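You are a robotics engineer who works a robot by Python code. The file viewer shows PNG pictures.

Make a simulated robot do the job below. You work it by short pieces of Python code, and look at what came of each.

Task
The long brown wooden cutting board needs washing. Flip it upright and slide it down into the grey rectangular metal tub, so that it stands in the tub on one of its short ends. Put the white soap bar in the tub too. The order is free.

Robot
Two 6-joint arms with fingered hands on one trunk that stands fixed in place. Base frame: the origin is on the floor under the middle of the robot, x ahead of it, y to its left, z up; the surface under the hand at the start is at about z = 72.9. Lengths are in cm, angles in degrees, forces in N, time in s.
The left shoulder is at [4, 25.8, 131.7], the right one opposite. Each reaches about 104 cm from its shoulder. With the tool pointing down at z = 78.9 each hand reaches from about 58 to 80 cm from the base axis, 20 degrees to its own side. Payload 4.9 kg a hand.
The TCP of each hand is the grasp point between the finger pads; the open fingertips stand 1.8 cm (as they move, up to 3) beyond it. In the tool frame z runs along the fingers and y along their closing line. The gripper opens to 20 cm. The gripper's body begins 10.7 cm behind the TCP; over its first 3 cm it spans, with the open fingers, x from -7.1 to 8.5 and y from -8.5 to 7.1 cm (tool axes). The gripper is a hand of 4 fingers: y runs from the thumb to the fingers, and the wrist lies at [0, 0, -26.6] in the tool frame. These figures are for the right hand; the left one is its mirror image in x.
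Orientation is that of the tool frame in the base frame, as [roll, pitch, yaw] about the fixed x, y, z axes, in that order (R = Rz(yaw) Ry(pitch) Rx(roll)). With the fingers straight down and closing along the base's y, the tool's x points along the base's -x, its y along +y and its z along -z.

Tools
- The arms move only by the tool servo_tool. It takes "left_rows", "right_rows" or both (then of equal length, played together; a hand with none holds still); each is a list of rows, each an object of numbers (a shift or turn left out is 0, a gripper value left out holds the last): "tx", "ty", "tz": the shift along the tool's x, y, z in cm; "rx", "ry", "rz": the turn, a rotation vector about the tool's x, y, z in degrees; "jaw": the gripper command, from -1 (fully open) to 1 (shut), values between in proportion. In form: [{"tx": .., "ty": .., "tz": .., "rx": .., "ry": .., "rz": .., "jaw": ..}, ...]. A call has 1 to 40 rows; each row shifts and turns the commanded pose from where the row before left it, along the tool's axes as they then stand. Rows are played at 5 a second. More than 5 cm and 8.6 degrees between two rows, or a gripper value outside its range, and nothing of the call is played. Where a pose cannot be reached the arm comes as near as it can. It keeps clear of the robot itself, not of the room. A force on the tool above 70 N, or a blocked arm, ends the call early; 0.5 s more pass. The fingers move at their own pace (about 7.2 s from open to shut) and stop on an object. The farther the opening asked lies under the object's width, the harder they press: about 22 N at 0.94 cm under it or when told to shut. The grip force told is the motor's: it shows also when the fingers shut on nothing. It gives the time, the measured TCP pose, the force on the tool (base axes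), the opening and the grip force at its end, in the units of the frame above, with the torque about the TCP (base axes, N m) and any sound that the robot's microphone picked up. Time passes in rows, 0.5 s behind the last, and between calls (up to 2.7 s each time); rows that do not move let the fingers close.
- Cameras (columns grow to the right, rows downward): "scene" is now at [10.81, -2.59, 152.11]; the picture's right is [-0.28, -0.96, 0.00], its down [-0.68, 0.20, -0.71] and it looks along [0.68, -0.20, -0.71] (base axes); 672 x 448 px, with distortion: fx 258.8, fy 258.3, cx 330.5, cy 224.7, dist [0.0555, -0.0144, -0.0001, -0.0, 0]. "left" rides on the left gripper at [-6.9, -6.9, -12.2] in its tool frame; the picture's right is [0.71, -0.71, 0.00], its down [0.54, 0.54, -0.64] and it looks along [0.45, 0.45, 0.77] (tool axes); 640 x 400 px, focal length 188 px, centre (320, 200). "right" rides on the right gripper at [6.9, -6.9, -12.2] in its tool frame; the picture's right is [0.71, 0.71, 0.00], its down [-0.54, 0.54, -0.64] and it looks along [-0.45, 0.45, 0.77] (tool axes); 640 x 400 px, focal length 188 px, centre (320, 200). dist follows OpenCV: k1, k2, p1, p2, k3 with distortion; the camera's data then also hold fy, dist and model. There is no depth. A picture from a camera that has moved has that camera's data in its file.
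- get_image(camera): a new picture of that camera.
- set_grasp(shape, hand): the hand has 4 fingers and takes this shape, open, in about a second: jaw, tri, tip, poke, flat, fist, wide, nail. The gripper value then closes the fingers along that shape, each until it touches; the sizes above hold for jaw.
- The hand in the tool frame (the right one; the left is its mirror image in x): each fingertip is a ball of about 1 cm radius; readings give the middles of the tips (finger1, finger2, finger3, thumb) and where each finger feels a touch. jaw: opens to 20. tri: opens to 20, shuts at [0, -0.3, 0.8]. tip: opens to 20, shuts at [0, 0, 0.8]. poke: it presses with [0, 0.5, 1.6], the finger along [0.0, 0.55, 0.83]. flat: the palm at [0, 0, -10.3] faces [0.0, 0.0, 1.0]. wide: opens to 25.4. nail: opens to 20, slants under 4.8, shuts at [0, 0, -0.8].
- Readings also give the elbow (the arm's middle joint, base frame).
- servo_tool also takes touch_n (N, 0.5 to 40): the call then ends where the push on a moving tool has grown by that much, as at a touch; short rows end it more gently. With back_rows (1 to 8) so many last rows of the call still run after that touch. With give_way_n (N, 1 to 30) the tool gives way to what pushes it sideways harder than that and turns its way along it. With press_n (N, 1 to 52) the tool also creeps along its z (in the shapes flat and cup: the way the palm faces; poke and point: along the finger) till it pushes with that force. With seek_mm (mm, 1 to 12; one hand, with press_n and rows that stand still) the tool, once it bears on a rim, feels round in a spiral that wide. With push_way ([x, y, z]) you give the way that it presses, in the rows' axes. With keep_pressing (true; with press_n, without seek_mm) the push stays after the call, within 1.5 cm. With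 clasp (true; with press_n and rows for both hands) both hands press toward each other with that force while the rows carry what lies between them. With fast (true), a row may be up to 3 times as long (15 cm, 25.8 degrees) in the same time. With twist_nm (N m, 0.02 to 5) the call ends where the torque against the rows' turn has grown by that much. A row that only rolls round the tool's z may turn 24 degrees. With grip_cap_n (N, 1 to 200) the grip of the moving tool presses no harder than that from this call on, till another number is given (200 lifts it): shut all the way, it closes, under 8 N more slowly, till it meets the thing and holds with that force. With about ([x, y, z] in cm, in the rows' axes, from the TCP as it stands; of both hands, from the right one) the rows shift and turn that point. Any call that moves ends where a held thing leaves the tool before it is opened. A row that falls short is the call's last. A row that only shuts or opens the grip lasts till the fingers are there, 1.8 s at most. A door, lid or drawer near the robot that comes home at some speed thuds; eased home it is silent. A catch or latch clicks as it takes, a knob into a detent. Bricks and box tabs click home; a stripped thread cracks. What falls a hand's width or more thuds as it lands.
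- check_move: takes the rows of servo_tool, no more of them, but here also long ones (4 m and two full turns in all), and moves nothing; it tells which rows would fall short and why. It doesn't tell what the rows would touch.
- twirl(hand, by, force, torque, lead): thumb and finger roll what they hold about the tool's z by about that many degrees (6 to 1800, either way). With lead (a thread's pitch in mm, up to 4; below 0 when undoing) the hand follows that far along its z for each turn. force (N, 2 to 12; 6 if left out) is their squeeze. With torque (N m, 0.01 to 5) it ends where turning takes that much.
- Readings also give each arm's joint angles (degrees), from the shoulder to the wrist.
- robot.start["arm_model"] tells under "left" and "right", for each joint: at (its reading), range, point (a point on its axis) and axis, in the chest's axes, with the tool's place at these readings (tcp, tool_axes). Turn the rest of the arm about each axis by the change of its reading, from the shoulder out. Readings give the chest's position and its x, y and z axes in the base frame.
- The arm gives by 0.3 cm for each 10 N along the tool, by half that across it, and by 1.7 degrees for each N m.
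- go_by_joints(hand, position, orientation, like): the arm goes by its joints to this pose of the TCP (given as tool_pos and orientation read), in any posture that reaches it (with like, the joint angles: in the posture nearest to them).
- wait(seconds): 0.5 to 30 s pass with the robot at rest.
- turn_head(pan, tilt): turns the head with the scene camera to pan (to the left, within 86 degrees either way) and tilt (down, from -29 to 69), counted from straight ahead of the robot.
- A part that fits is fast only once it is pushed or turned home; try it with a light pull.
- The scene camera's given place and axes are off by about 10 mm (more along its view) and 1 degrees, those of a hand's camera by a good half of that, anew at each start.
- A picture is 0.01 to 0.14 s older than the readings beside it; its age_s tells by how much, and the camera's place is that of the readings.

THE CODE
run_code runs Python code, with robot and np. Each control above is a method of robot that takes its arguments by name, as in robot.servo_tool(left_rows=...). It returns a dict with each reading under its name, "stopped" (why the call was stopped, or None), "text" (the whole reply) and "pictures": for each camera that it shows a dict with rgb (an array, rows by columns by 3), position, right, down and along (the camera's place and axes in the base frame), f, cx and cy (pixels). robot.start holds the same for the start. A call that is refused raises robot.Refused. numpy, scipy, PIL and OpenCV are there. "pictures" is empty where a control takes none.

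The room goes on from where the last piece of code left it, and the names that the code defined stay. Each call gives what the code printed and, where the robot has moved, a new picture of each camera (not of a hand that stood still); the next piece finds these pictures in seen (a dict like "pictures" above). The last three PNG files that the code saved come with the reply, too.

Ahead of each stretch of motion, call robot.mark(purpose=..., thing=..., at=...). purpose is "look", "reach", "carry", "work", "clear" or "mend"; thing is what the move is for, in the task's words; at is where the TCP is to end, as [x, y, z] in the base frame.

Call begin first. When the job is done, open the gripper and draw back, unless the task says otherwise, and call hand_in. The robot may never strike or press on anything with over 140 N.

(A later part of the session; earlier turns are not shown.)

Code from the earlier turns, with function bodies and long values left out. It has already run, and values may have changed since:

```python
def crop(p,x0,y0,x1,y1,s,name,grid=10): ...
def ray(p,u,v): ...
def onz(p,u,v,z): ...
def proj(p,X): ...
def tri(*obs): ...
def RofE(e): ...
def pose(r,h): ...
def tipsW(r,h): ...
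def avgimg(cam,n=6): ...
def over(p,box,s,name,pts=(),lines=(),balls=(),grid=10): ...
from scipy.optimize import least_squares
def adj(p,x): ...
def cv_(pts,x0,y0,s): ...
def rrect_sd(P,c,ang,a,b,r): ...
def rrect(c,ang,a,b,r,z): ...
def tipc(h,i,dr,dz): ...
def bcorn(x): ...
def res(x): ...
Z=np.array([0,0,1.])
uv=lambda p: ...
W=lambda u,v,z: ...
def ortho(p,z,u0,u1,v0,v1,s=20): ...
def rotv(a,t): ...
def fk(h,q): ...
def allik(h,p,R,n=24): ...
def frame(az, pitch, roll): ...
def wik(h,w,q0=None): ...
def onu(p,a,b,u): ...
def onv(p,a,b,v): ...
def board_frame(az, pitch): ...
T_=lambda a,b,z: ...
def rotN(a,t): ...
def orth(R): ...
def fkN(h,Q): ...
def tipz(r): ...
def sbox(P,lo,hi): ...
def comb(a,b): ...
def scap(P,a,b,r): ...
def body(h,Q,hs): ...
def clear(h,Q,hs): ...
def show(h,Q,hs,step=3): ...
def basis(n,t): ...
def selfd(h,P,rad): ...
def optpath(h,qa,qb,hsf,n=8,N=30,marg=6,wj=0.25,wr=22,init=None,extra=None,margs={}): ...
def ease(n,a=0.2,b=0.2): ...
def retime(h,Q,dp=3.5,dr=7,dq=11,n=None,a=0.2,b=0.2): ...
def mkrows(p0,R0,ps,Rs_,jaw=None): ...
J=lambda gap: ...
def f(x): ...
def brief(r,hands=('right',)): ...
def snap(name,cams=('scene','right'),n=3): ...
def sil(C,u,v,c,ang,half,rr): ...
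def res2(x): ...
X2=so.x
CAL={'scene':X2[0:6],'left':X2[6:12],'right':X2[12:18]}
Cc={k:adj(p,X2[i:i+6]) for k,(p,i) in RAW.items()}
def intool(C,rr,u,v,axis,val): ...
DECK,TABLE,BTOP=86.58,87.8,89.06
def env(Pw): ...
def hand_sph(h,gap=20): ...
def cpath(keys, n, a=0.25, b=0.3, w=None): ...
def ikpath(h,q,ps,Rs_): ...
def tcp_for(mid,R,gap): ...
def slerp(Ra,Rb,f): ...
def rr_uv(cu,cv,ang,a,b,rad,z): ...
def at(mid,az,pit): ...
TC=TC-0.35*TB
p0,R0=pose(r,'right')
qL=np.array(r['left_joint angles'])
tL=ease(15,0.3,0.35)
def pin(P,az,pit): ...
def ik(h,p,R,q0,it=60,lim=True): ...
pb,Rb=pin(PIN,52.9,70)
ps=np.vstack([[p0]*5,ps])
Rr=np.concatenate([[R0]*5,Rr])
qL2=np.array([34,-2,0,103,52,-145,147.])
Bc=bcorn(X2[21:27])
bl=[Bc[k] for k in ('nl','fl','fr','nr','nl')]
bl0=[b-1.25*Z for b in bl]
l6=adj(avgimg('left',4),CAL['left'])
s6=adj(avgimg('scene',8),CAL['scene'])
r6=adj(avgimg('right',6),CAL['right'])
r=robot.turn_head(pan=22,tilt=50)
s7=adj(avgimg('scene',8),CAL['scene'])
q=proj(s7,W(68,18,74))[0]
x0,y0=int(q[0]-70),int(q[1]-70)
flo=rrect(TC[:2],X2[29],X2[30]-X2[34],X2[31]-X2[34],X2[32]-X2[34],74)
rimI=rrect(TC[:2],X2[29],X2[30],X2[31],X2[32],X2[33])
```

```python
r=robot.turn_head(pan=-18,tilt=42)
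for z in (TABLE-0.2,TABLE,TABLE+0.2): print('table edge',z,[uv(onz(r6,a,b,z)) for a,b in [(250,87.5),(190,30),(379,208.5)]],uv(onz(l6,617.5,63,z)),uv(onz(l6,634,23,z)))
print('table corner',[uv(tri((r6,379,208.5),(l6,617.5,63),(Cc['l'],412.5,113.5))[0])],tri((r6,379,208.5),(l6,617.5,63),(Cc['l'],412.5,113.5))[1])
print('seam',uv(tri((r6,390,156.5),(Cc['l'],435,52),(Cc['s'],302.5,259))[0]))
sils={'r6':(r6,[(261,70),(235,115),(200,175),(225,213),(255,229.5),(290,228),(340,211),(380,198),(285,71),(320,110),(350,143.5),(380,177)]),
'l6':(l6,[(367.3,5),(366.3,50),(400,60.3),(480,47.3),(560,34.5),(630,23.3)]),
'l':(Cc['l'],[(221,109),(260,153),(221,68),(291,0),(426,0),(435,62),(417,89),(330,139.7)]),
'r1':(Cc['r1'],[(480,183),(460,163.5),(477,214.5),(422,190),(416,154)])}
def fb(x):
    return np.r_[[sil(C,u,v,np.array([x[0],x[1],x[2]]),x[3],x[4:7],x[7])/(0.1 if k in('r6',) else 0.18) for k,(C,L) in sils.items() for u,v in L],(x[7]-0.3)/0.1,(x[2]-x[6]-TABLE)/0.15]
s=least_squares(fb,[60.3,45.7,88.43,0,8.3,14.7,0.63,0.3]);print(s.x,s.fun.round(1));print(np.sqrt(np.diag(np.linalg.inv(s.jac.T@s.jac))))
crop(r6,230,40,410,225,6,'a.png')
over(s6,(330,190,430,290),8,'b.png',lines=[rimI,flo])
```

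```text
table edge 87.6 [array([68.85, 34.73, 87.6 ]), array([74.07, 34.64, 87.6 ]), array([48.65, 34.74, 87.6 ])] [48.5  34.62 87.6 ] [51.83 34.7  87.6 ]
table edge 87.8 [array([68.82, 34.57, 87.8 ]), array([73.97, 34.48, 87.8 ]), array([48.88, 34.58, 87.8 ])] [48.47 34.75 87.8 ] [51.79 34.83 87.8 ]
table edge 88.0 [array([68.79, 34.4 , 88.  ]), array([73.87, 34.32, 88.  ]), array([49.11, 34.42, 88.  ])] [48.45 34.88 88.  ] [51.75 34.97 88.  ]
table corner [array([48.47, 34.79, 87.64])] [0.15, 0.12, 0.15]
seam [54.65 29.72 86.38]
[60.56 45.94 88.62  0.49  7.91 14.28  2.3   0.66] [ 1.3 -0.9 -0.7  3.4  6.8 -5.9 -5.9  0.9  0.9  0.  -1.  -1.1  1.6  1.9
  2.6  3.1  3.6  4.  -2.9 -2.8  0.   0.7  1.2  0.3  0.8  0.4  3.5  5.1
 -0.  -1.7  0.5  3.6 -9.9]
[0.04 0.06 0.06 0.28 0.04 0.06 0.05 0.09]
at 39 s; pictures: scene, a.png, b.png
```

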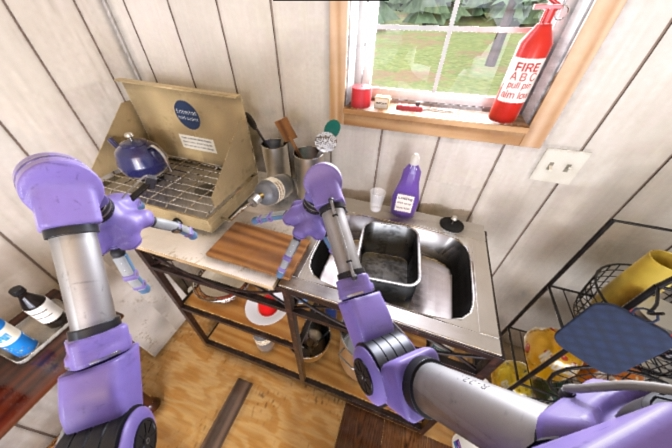

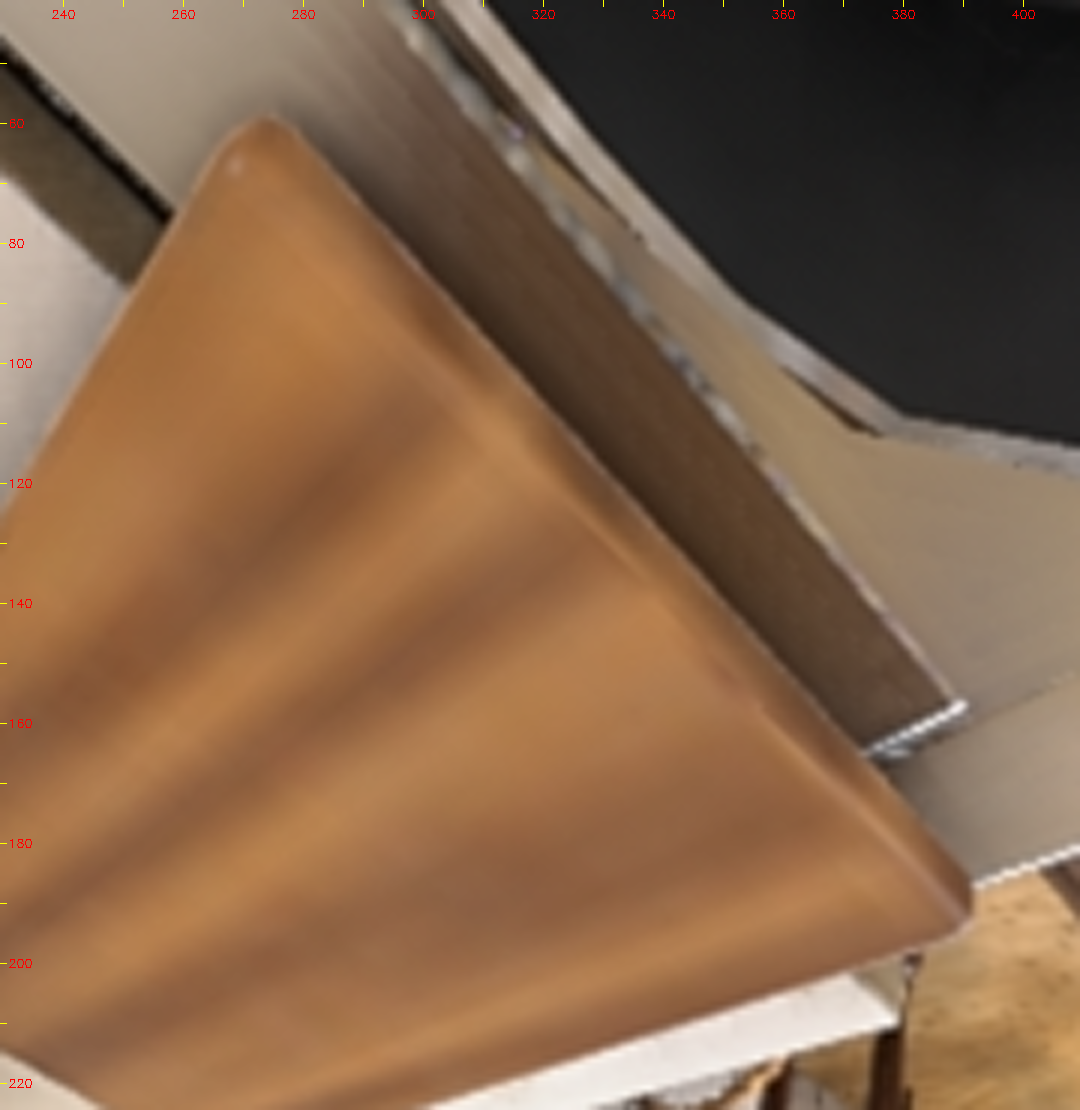

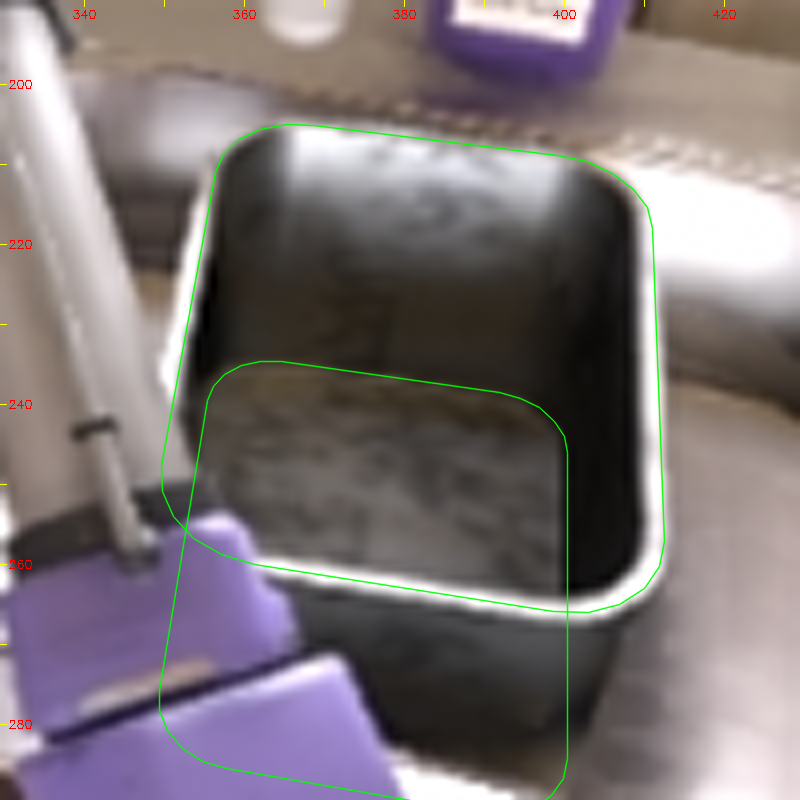

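```python
def sil(C,u,v,c,ang,half,rr):
    o,d=ray(C,u,v);o=uv(o);d=uv(d);t=(c-o)@d+np.linspace(-20,20,2001);P=o+t[:,None]*d-c
    P=P@rotv([0,0,1],ang);return (sbox(P,-(half-rr),half-rr)-rr).min()
sils['r6']=(r6,cv_([(200,170),(100,345),(0,515),(400,1078+33),(600,1065),(900,962),(340,185),(550,410),(760,640),(920,820)],230,40,6)[:3]+cv_([(600,1065),(900,962),(340,185),(550,410),(760,640),(920,820)],230,40,6)+[(200,175),(225,213),(255,229.5),(290,228)])
def fb(x):
    return np.r_[[sil(C,u,v,np.array([x[0],x[1],x[2]]),x[3],x[4:7],x[7])/(0.1 if k in('r6',) else 0.18) for k,(C,L) in sils.items() for u,v in L],(x[7]-0.28)/0.06,(x[2]-x[6]-87.72)/0.12]
s=least_squares(fb,[60.3,45.7,88.43,0,8.3,14.7,0.63,0.3],diff_step=None,x_scale=1);print(s.x,s.fun.round(1));print(np.sqrt(np.diag(np.linalg.inv(s.jac.T@s.jac))))
XB=s.x
```

```text
[60.22 45.68 88.46 -0.19  8.38 14.84  0.74  0.28] [ 0.1 -0.2 -0.4  1.9  0.3 -0.2  0.3  0.5  0.  -0.5 -0.  -0.3 -0.6  0.7
  0.6  0.2  0.1  0.1  0.1 -0.4 -0.8 -0.3  1.2 -0.  -0.6 -1.4 -1.  -0.1
 -0.6 -0.5  0.4  0.9  0.   0. ]
[0.04 0.06 0.05 0.23 0.05 0.07 0.06 0.06]
at 39 s; pictures: none, as the robot has not moved
```

```python
PIN=W(60.2,33.3,88.42)
pb,Rb=pin(PIN,52.75,70)
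robot.mark(purpose='reach',thing='long brown wooden cutting board',at=[float(x) for x in pb])
p0,R0=pose(r,'right')
ps,Rr=cpath([(p0,R0),(pb,Rb)],7,a=0.25,b=0.55)
r=robot.servo_tool(right_rows=mkrows(p0,R0,ps,Rr,jaw=J(18.6)),grip_cap_n=22);brief(r)
print(uv(tipsW(r,'right')))
s8,r8=snap('atboard')
def bpts(z): return [W(*(XB[:3]*[1,1,0]+rotv([0,0,1],XB[3])@[a*XB[4],b*XB[5],z])) for a,b in ((-1,1),(1,1),(1,-1),(-1,-1),(-1,1))]
over(r8,(130,20,470,300),3.5,'a.png',lines=[bpts(89.2),bpts(87.72)[2:4]],balls=[(t,1) for t in tipsW(r,'right')])
```

```text
t 40.4 stopped None
right uvz [60.16 33.2  89.23] az 52.3 pit 70.1
   right_tool_pos: [68.01, -9.81, 89.23]
   right_orientation: [-179.8, 19.9, -127.1]
   right_wrist_force: [0.0, 0.2, -0.4]
   right_torque: [-0.02, 0.04, 0.0]
   right_finger_gap: 18.57
   right_grasp_force: 0.1
   right_shape: tip
   right_fingertips: [[14.59, 0.02, -1.22], [0.0, 10.2, 0.78], [-14.61, 0.01, -1.3], [0.05, -10.36, 0.82]]
   right_joint angles: [29.4, -11.2, 0.0, 83.8, 49.0, -124.9, -93.2]
   right_elbow: [24.92, -18.68, 101.35]
   right joints allow a turn about the tool's z of: [260.0, -80.0]
[[60.14 19.07 85.41]
 [49.96 33.48 88.46]
 [60.15 46.5  95.43]
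 [70.52 33.42 88.48]]
at 40 s; pictures: scene, right, a.png
```

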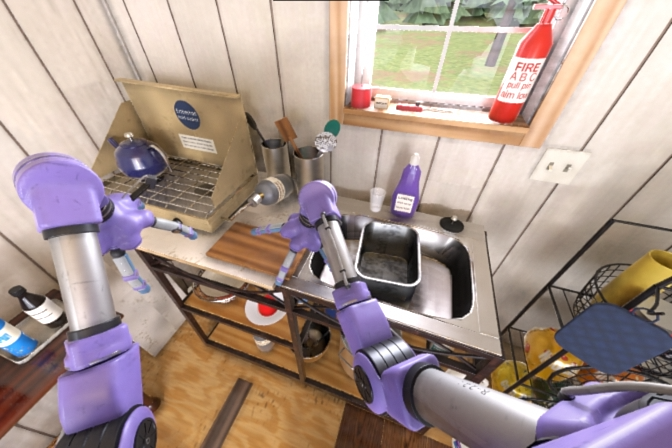

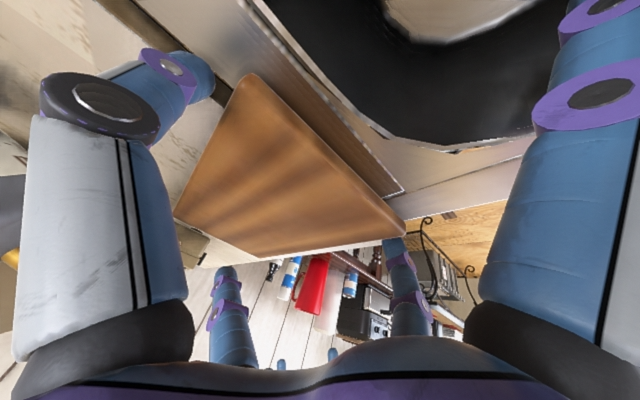

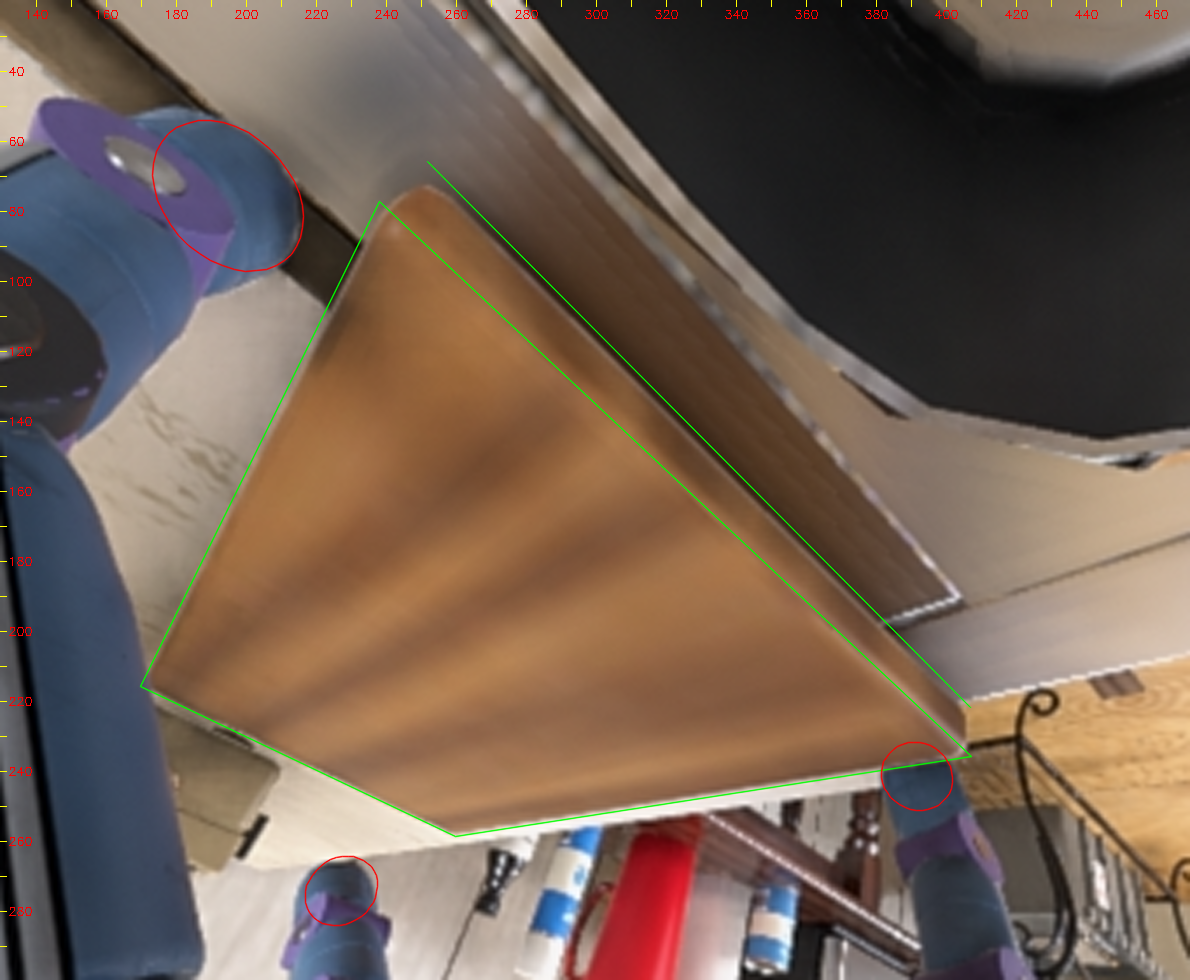

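```python
r=robot.servo_tool(right_rows=[{'jaw':J(15.0)},{}],grip_cap_n=22);brief(r)
print(uv(tipsW(r,'right')))
s8,r8=snap('gripboard')
over(r8,(130,20,470,300),3.5,'a.png',lines=[bpts(89.2),bpts(87.72)[2:4]],balls=[(t,1) for t in tipsW(r,'right')])
print(r.get('right_touch'))
```

```text
t 41.9 stopped None
right uvz [60.16 33.19 89.25] az 52.4 pit 70.1
   right_tool_pos: [68.0, -9.82, 89.25]
   right_orientation: [-179.8, 19.9, -127.0]
   right_wrist_force: [0.6, -1.0, 0.3]
   right_mean force: [-0.29, -0.13, 0.28]
   right_torque: [-0.06, -0.03, 0.08]
   right_finger_gap: 16.32
   right_grasp_force: 22.1
   right_shape: tip
   right_fingertips: [[12.54, -0.01, 0.15], [0.07, 9.0, 0.83], [-12.59, 0.01, 0.1], [-0.03, -9.27, 0.81]]
   right_touch: [-, [-0.02, 8.37, 0.88], -, [-0.1, -8.58, 0.55]]
   right_joint angles: [29.3, -11.2, 0.0, 84.0, 48.8, -124.8, -93.4]
   right_elbow: [24.92, -18.68, 101.35]
   right joints allow a turn about the tool's z of: [260.0, -80.0]
[[60.19 21.45 84.84]
 [51.16 33.4  88.42]
 [60.13 45.06 93.44]
 [69.43 33.49 88.53]]
[None, [-0.02, 8.37, 0.88], None, [-0.1, -8.58, 0.55]]
at 42 s; pictures: scene, right, a.png
```

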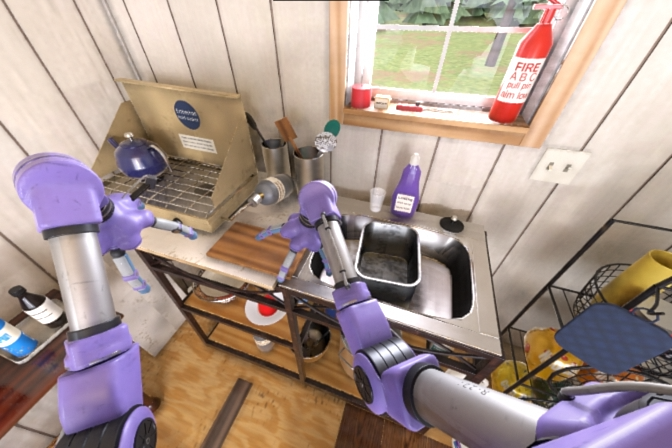

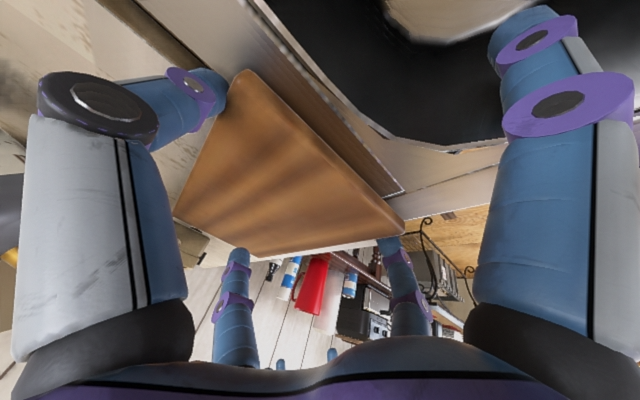

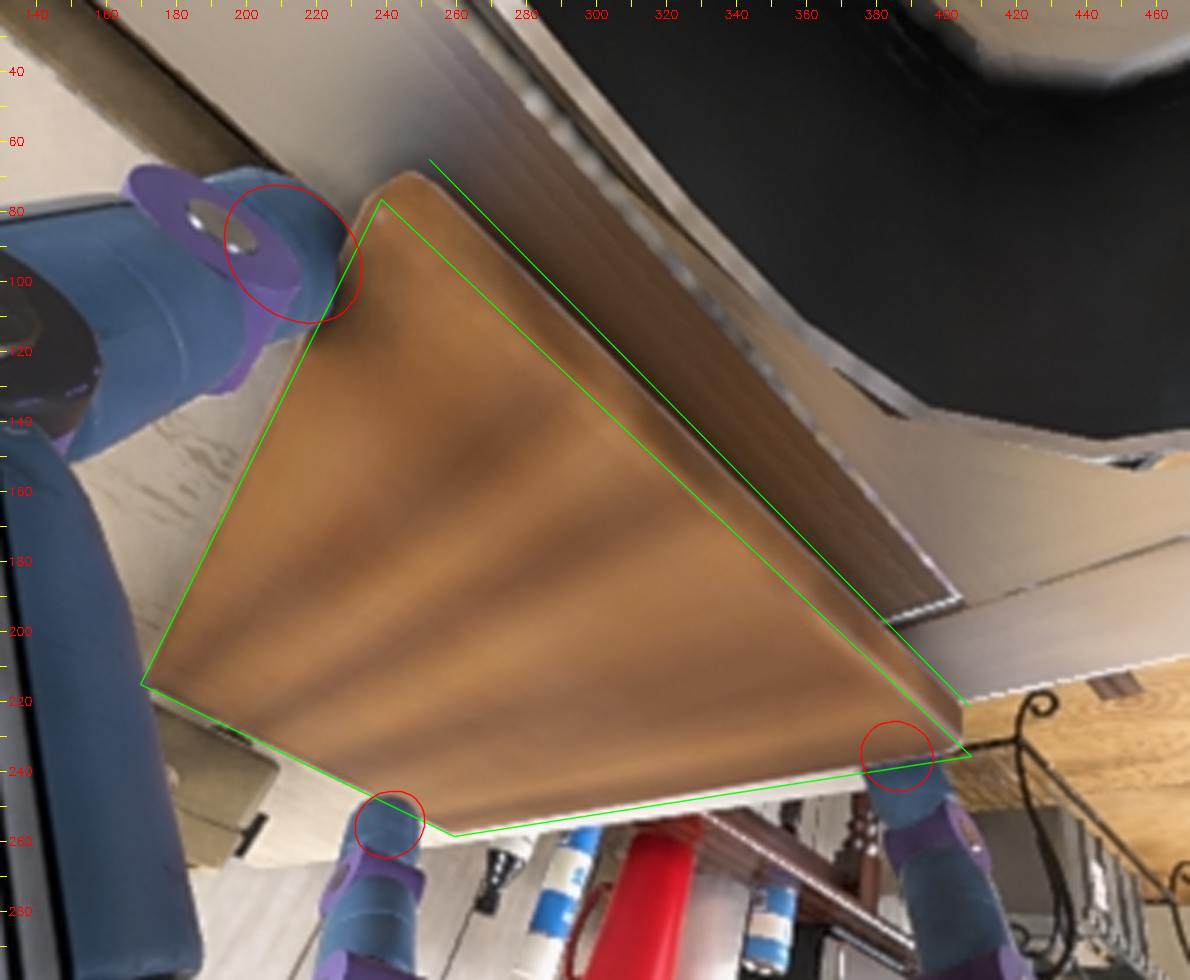

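```python
pfin,Rfin=pin(T_(0,-11,101),58.9,66)
robot.mark(purpose='carry',thing='long brown wooden cutting board',at=[float(x) for x in pfin])
p0,R0=pose(r,'right')
ps,Rr=cpath([(p0,R0),pin(W(60.2,33.8,106),52.75,57)],13,a=0.4,b=0.25)
r=robot.servo_tool(right_rows=mkrows(p0,R0,ps,Rr));brief(r)
print(uv(tipsW(r,'right')))
s9,r9=snap('lift1')
def board_lines(rr,phi,dl=2.6,dn=0.0,dw=0.15):
    p,R=pose(rr,'right');c=p+0.8*R[:,2];w=-R[:,1];h=np.cross(Z,w);h/=np.linalg.norm(h);dz=np.cross(w,h)
    l=h*np.cos(np.radians(phi))-dz*np.sin(np.radians(phi));n=np.cross(w,l)
    P=lambda a,b,k:c+(a*8.38+dw)*w+(-dl if b==0 else 29.68-dl)*l+(k*0.74+dn)*n
    return [[P(a,b,k) for a,b in ((-1,0),(1,0),(1,1),(-1,1),(-1,0))] for k in (1,-1)]
zt=tipsW(r,'right')[[1,3],2].mean()
phi=[f for f in np.arange(0,90,0.1) if 27.08*np.sin(np.radians(f))+0.74*np.cos(np.radians(f))>=zt-87.72][0];print(phi)
over(r9,(130,0,470,300),3.5,'a.png',lines=board_lines(r,phi),balls=[(t,1) for t in tipsW(r,'right')])
over(s9,(200,140,380,300),6,'b.png',lines=board_lines(r,phi),balls=[(t,1) for t in tipsW(r,'right')])
```

```text
t 45.1 stopped None
right uvz [ 60.44  33.23 106.6 ] az 53.0 pit 56.9
   right_tool_pos: [68.25, -9.96, 106.6]
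   right_orientation: [179.7, 33.1, -127.5]
   right_wrist_force: [-0.6, 0.1, -2.2]
   right_torque: [-0.11, 0.02, 0.02]
   right_finger_gap: 16.95
   right_grasp_force: 22.0
   right_shape: tip
   right_fingertips: [[11.45, -0.01, 0.64], [0.07, 9.0, 0.83], [-11.53, -0.01, 0.58], [-0.03, -9.27, 0.81]]
   right_touch: [-, [0.01, 8.32, 0.85], -, [-0.06, -8.75, 0.79]]
   right_joint angles: [36.2, -6.9, 0.0, 97.7, 76.9, -143.2, -71.9]
   right_elbow: [28.55, -21.31, 103.76]
   right joints allow a turn about the tool's z of: [240.0, -100.0]
[[ 60.39  23.98  99.81]
 [ 51.44  33.66 105.91]
 [ 60.52  43.2  112.41]
 [ 69.71  33.65 105.9 ]]
40.6
at 45 s; pictures: scene, right, a.png, b.png
```

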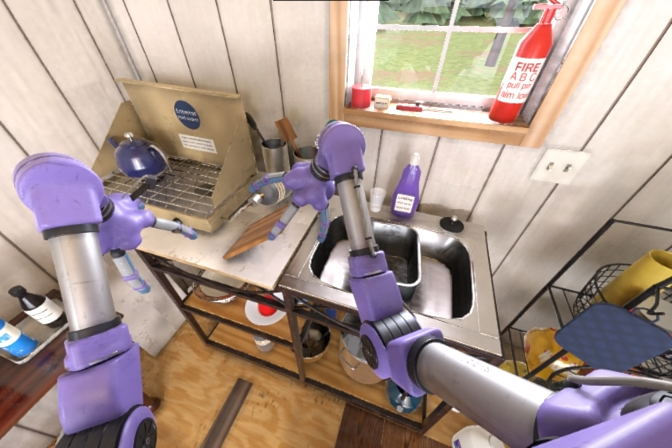

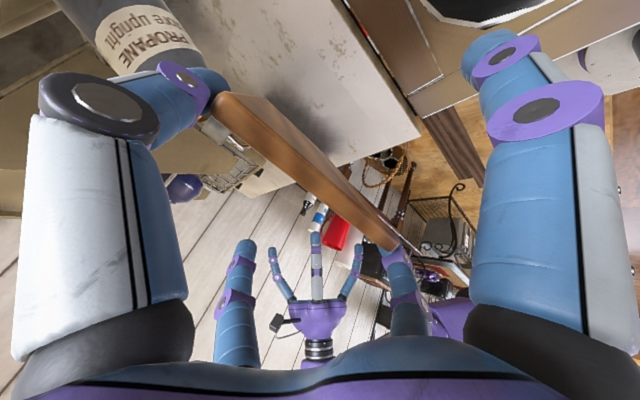

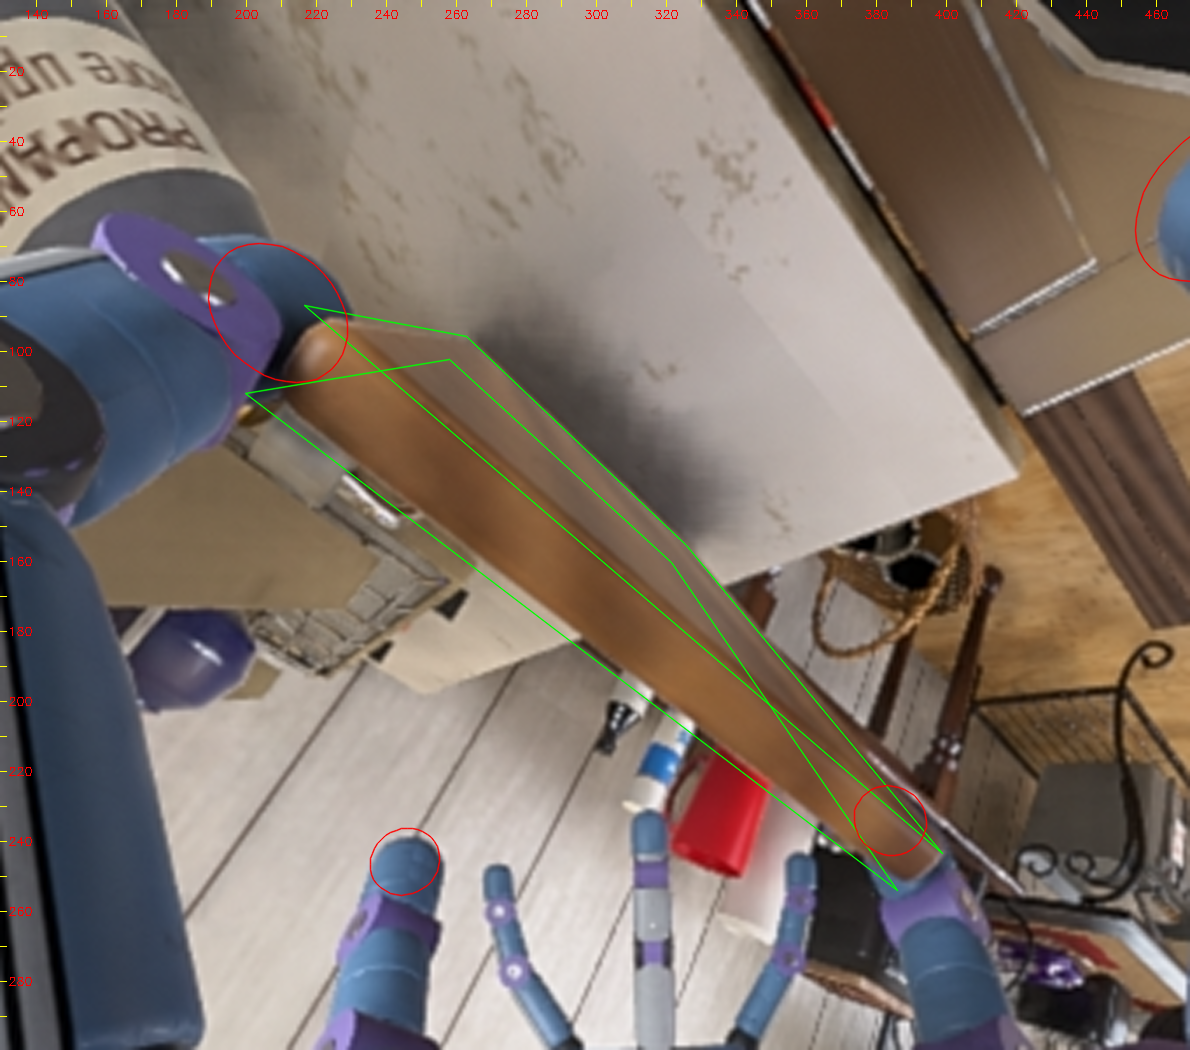

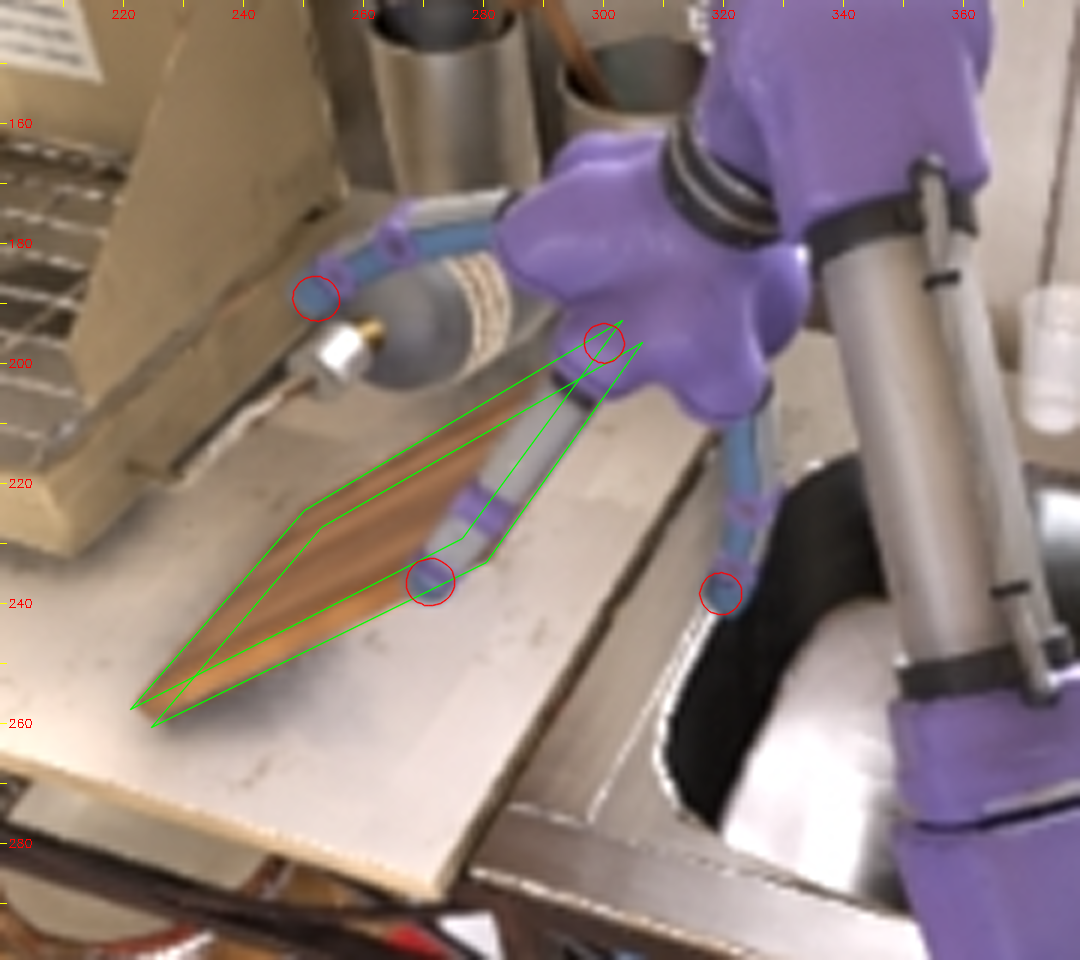

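```python
def bpose(rr,x):
    phi,dl,dn,dw,rl,yw=x
    p,R=pose(rr,'right');c=p+0.8*R[:,2];w=-R[:,1];h=np.cross(Z,w);h/=np.linalg.norm(h);dz=np.cross(w,h)
    l=h*np.cos(np.radians(phi))-dz*np.sin(np.radians(phi));Bf=np.stack([w,l,np.cross(w,l)],1)@rotv([0,1,0],rl)@rotv([0,0,1],yw)
    return c+Bf@[dw,14.84-dl,dn],Bf
HB=np.array([8.38,14.84,0.72])
def silB(C,u,v,c,Bf):
    o,d=ray(C,u,v);t=(c-o)@d+np.linspace(-20,20,2001);P=(o+t[:,None]*d-c)@Bf
    return (sbox(P,-(HB-0.28),HB-0.28)-0.28).min()
def fitB(rr,obs,x0):
    def f(x):
        c,Bf=bpose(rr,x)
        return np.r_[[silB(C,u,v,c,Bf)/s for C,L,s in obs for u,v in L],(x[1]-2.6)/0.3,x[2]/0.6,(x[3]-0.1)/0.15,x[4]/2,x[5]/1.5]
    s=least_squares(f,x0);print('phi,dl,dn,dw,roll,yaw',s.x,'res',s.fun.round(1));return s.x
def blines(c,Bf): return [[c+Bf@(HB*[a,b,k]) for a,b in ((-1,-1),(1,-1),(1,1),(-1,1),(-1,-1))] for k in (1,-1)]
xb=fitB(r,[(r9,cv_([(286,378),(400,480),(580,632),(750,768),(895,875),(335,320),(400,328),(560,428),(650,512),(800,690),(940,850),(305,338)],130,0,3.5),0.07),(s9,cv_([(220,607),(420,445),(300,650),(140,717)],200,140,6),0.3)],[40.6,2.6,0,0.1,0,0])
```

```text
phi,dl,dn,dw,roll,yaw [40.17  2.57 -0.13 -0.05  0.63 -0.36] res [-0.4 -1.3  0.4  0.7 -1.5 -0.7 -0.2 -0.4  1.2 -2.3  0.7  0.7 -0.1  0.1
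 -0.2  0.1 -0.1 -0.2 -1.   0.3 -0.2]
at 45 s; pictures: none, as the robot has not moved
```

```python
p0,R0=pose(r,'right');c0=uv(p0+0.8*R0[:,2])
zs=np.array([106.4,107.4,108.7,110,111.2,112.3,113.2,113.9,114.5,115,115.5,116.0,116.4]);f=(zs-c0[2])/(zs[-1]-c0[2])
K=[pin(W(60.5+0.3*a,c0[1]+(35-c0[1])*a,z),52.9,57-7*a) for a,z in zip(f,zs)]
rows=mkrows(p0,R0,[k[0] for k in K],[k[1] for k in K])
c=robot.check_move(right_rows=rows)['text'];print(c)
if c.startswith('every'):
    r=robot.servo_tool(right_rows=rows);brief(r)
    s10,r10=snap('lift2')
    over(r10,(170,0,510,300),3.5,'a.png',lines=blines(*bpose(r,np.r_[75,xb[1:]])),balls=[(t,1) for t in tipsW(r,'right')])
    over(s10,(200,120,380,300),6,'b.png',lines=blines(*bpose(r,np.r_[75,xb[1:]])),balls=[(t,1) for t in tipsW(r,'right')])
```

```text
every row is in reach
right fingertips at the last pose, as now bent (base frame): [[64.1, -16.0, 109.2], [62.4, -3.4, 116.5], [74.7, -2.0, 124.1], [77.0, -14.5, 116.5]]
t 48.2 stopped None
right uvz [ 60.72  34.33 117.11] az 53.2 pit 49.9
   right_tool_pos: [69.14, -9.25, 117.11]
   right_orientation: [179.7, 40.1, -127.3]
   right_wrist_force: [-0.3, -0.4, -3.6]
   right_torque: [-0.06, 0.04, -0.05]
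   right_finger_gap: 16.95
   right_grasp_force: 21.8
   right_shape: tip
   right_fingertips: [[11.45, -0.01, 0.64], [0.07, 9.0, 0.83], [-11.53, -0.01, 0.58], [-0.03, -9.27, 0.81]]
   right_touch: [-, [0.01, 8.31, 0.95], -, [0.04, -8.67, 0.83]]
   right_joint angles: [44.6, -4.7, 0.0, 98.7, 89.5, -148.3, -61.1]
   right_elbow: [32.57, -22.8, 107.59]
   right joints allow a turn about the tool's z of: [230.0, -110.0]
at 48 s; pictures: scene, right, a.png, b.png
```

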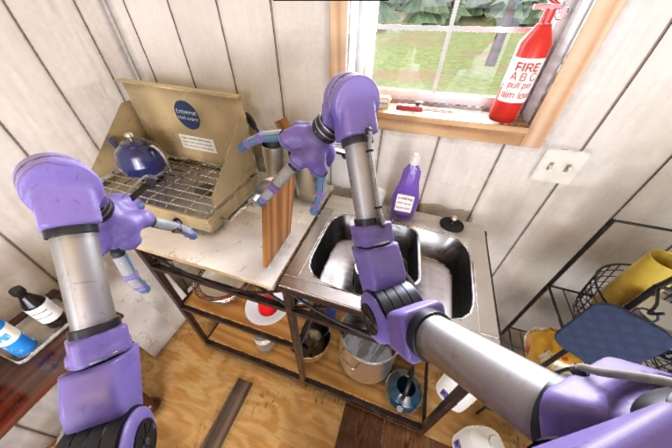

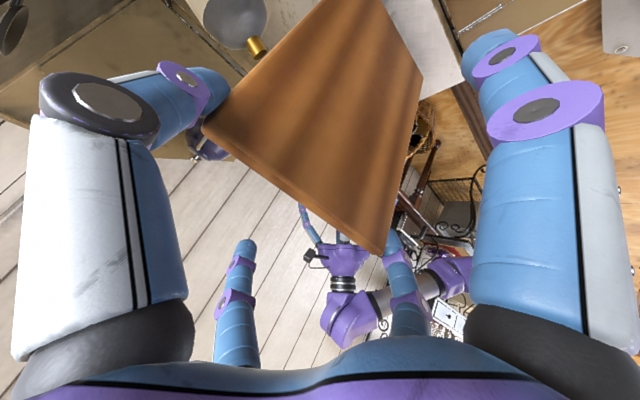

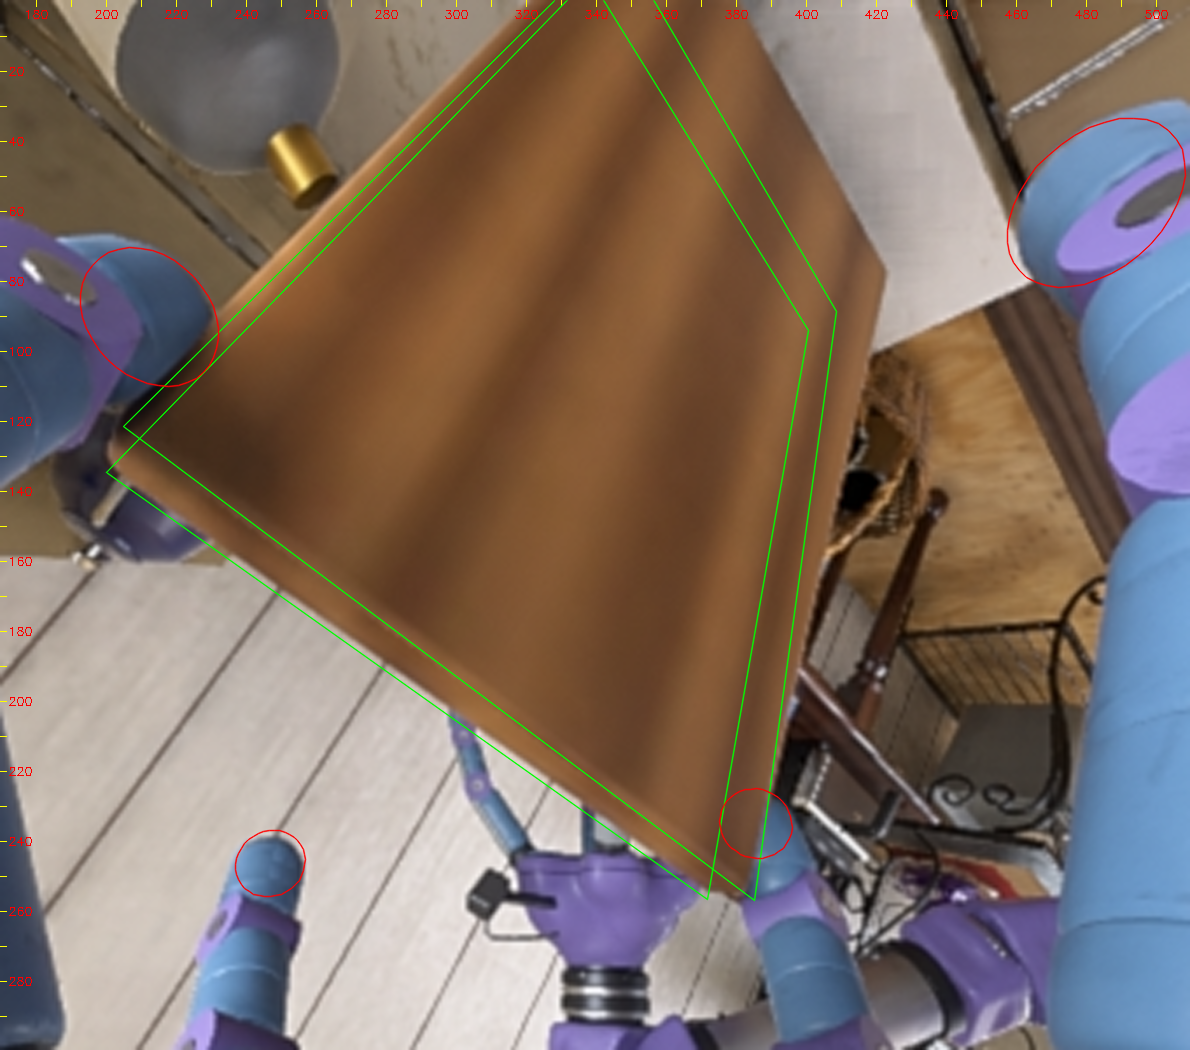

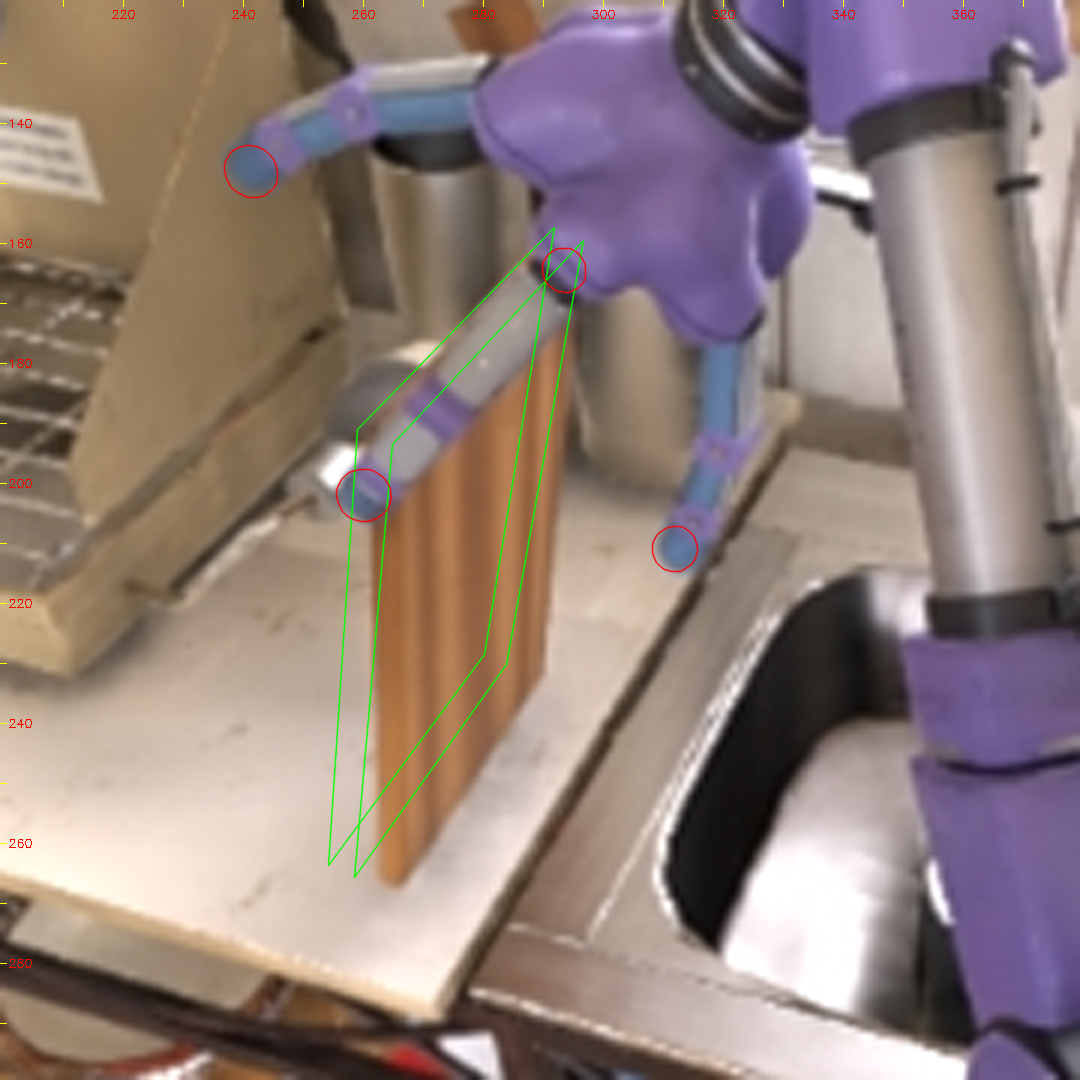

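```python
xb=fitB(r,[(r10,cv_([(260,265),(400,127),(510,18),(780,70),(860,215),(872,360),(812,620),(775,800),(650,851),(450,708),(215,541),(108,455)],170,0,3.5),0.08),(s10,cv_([(372,560),(379,850),(470,787),(552,560)],200,120,6),0.3)],np.r_[80,xb[1:]])
p0,R0=pose(r,'right');qn=np.array(r['right_joint angles'])
keys=[(p0,R0),pin(W(63,30,119),53.5,49),pin(W(68.5,16.5,120.2),56.5,53),pin(T_(0,0,119.3),58.9,61)]
ps,Rr=cpath(keys,19,a=0.4,b=0.45)
Q=ikpath('right',qn,ps,Rr);show('right',Q,hand_sph('right',20),2)
rows=mkrows(p0,R0,ps,Rr)
c=robot.check_move(right_rows=rows)['text'];print(c)
if c.startswith('every') and abs(xb[2])<0.3 and xb[1]>2.2:
    r=robot.servo_tool(right_rows=rows);brief(r)
    s11,r11=snap('overtub2',n=5)
    over(r11,(290,0,560,180),4.5,'a.png',lines=[flo,rimI])
    over(s11,(290,90,500,310),5,'b.png',lines=blines(*bpose(r,np.r_[90,xb[1:]]))+[rimI])
    crop(r11,170,0,510,300,3.5,'c.png')
```

```text
phi,dl,dn,dw,roll,yaw [79.83  2.58 -0.42  0.15 -0.26 -0.11] res [ 0.4  0.2 -0.   0.   0.2  0.1 -0.6  0.5  0.2  0.1  0.1 -0.5 -0.1 -0.1
 -0.3 -0.4 -0.1 -0.7  0.3 -0.1 -0.1]
0 [  45.   -4.    0.   99.   91. -149.  -60.] [ 60.9  34.  117.4] az 53 pit 50 sink 15.7
2 [  45.   -0.    0.  100.   96. -150.  -58.] [ 61.8  32.1 118.5] az 53 pit 49 sink 15.3
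4 [  46.    6.    0.  101.  104. -151.  -55.] [ 63.2  29.  119.7] az 54 pit 49 sink 14.9
6 [  46.   13.    0.  101.  113. -152.  -54.] [ 65.   24.8 120.3] az 54 pit 50 sink 15.1
8 [  46.   21.    0.  100.  122. -153.  -53.] [ 66.9  20.2 120.7] az 55 pit 51 sink 16.0
10 [  46.   29.    0.   99.  129. -153.  -55.] [ 68.7  15.7 120.8] az 57 pit 53 sink 17.3
12 [  46.   35.    0.   98.  135. -155.  -56.] [ 70.2  11.4 120.7] az 57 pit 55 rack 15.3
14 [  46.   40.    0.   96.  140. -158.  -56.] [ 71.4   7.7 120.5] az 58 pit 58 rack 13.2
16 [  45.   42.    0.   95.  145. -161.  -55.] [ 72.2   5.2 120.2] az 59 pit 60 rack 12.0
18 [  45.   44.    0.   95.  147. -163.  -54.] [ 72.6   4.  120. ] az 59 pit 61 rack 11.6
every row is in reach
right fingertips at the last pose, as now bent (base frame): [[55.4, -49.0, 113.9], [52.9, -35.7, 119.2], [65.8, -31.8, 125.1], [68.6, -45.1, 119.3]]
at 48 s; pictures: scene
```

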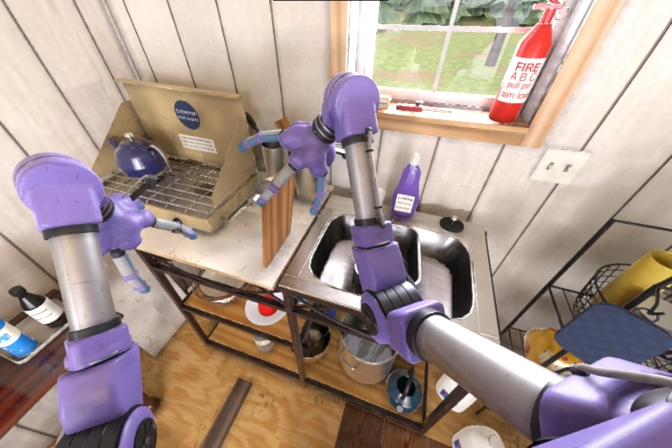

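```python
keys=[(p0,R0),pin(W(63,30,118.6),53.5,50),pin(W(68.5,16.5,119.6),56.5,53),pin(T_(0,-1,118.6),58.9,59)]
ps,Rr=cpath(keys,19,a=0.4,b=0.45)
Q=ikpath('right',qn,ps,Rr);print(Q[-1],Q[:,5].min())
rows=mkrows(p0,R0,ps,Rr)
c=robot.check_move(right_rows=rows)['text'];print(c)
if c.startswith('every'):
    r=robot.servo_tool(right_rows=rows);brief(r)
    s11,r11=snap('overtub2',n=5)
    over(r11,(290,0,560,180),4.5,'a.png',lines=[flo,rimI])
    over(s11,(290,90,500,310),5,'b.png',lines=blines(*bpose(r,np.r_[89,xb[1:]]))+[rimI])
    crop(r11,170,0,510,300,3.5,'c.png')
```

```text
[  41.92   47.84    0.     95.24  139.44 -149.09  -66.8 ] -153.5480974414602
every row is in reach
right fingertips at the last pose, as now bent (base frame): [[55.0, -49.7, 112.8], [52.5, -36.5, 118.5], [65.2, -32.8, 124.7], [68.1, -46.0, 118.6]]
t 52.3 stopped None
right uvz [ 72.92   3.07 119.3 ] az 59.3 pit 58.9
   right_tool_pos: [60.01, -41.54, 119.3]
   right_orientation: [179.7, 31.1, -121.3]
   right_wrist_force: [0.2, -0.3, -2.7]
   right_torque: [-0.06, 0.03, -0.05]
   right_finger_gap: 16.96
   right_grasp_force: 22.4
   right_shape: tip
   right_fingertips: [[11.45, -0.01, 0.64], [0.07, 9.0, 0.83], [-11.53, -0.01, 0.58], [-0.03, -9.27, 0.81]]
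   right_touch: [-, [0.01, 8.25, 0.97], -, [0.02, -8.71, 0.83]]
   right_joint angles: [42.0, 47.7, 0.0, 94.8, 139.3, -149.0, -67.1]
   right_elbow: [23.05, -53.35, 115.35]
   right joints allow a turn about the tool's z of: [240.0, -100.0]
at 52 s; pictures: scene, right, a.png, b.png, c.png
```

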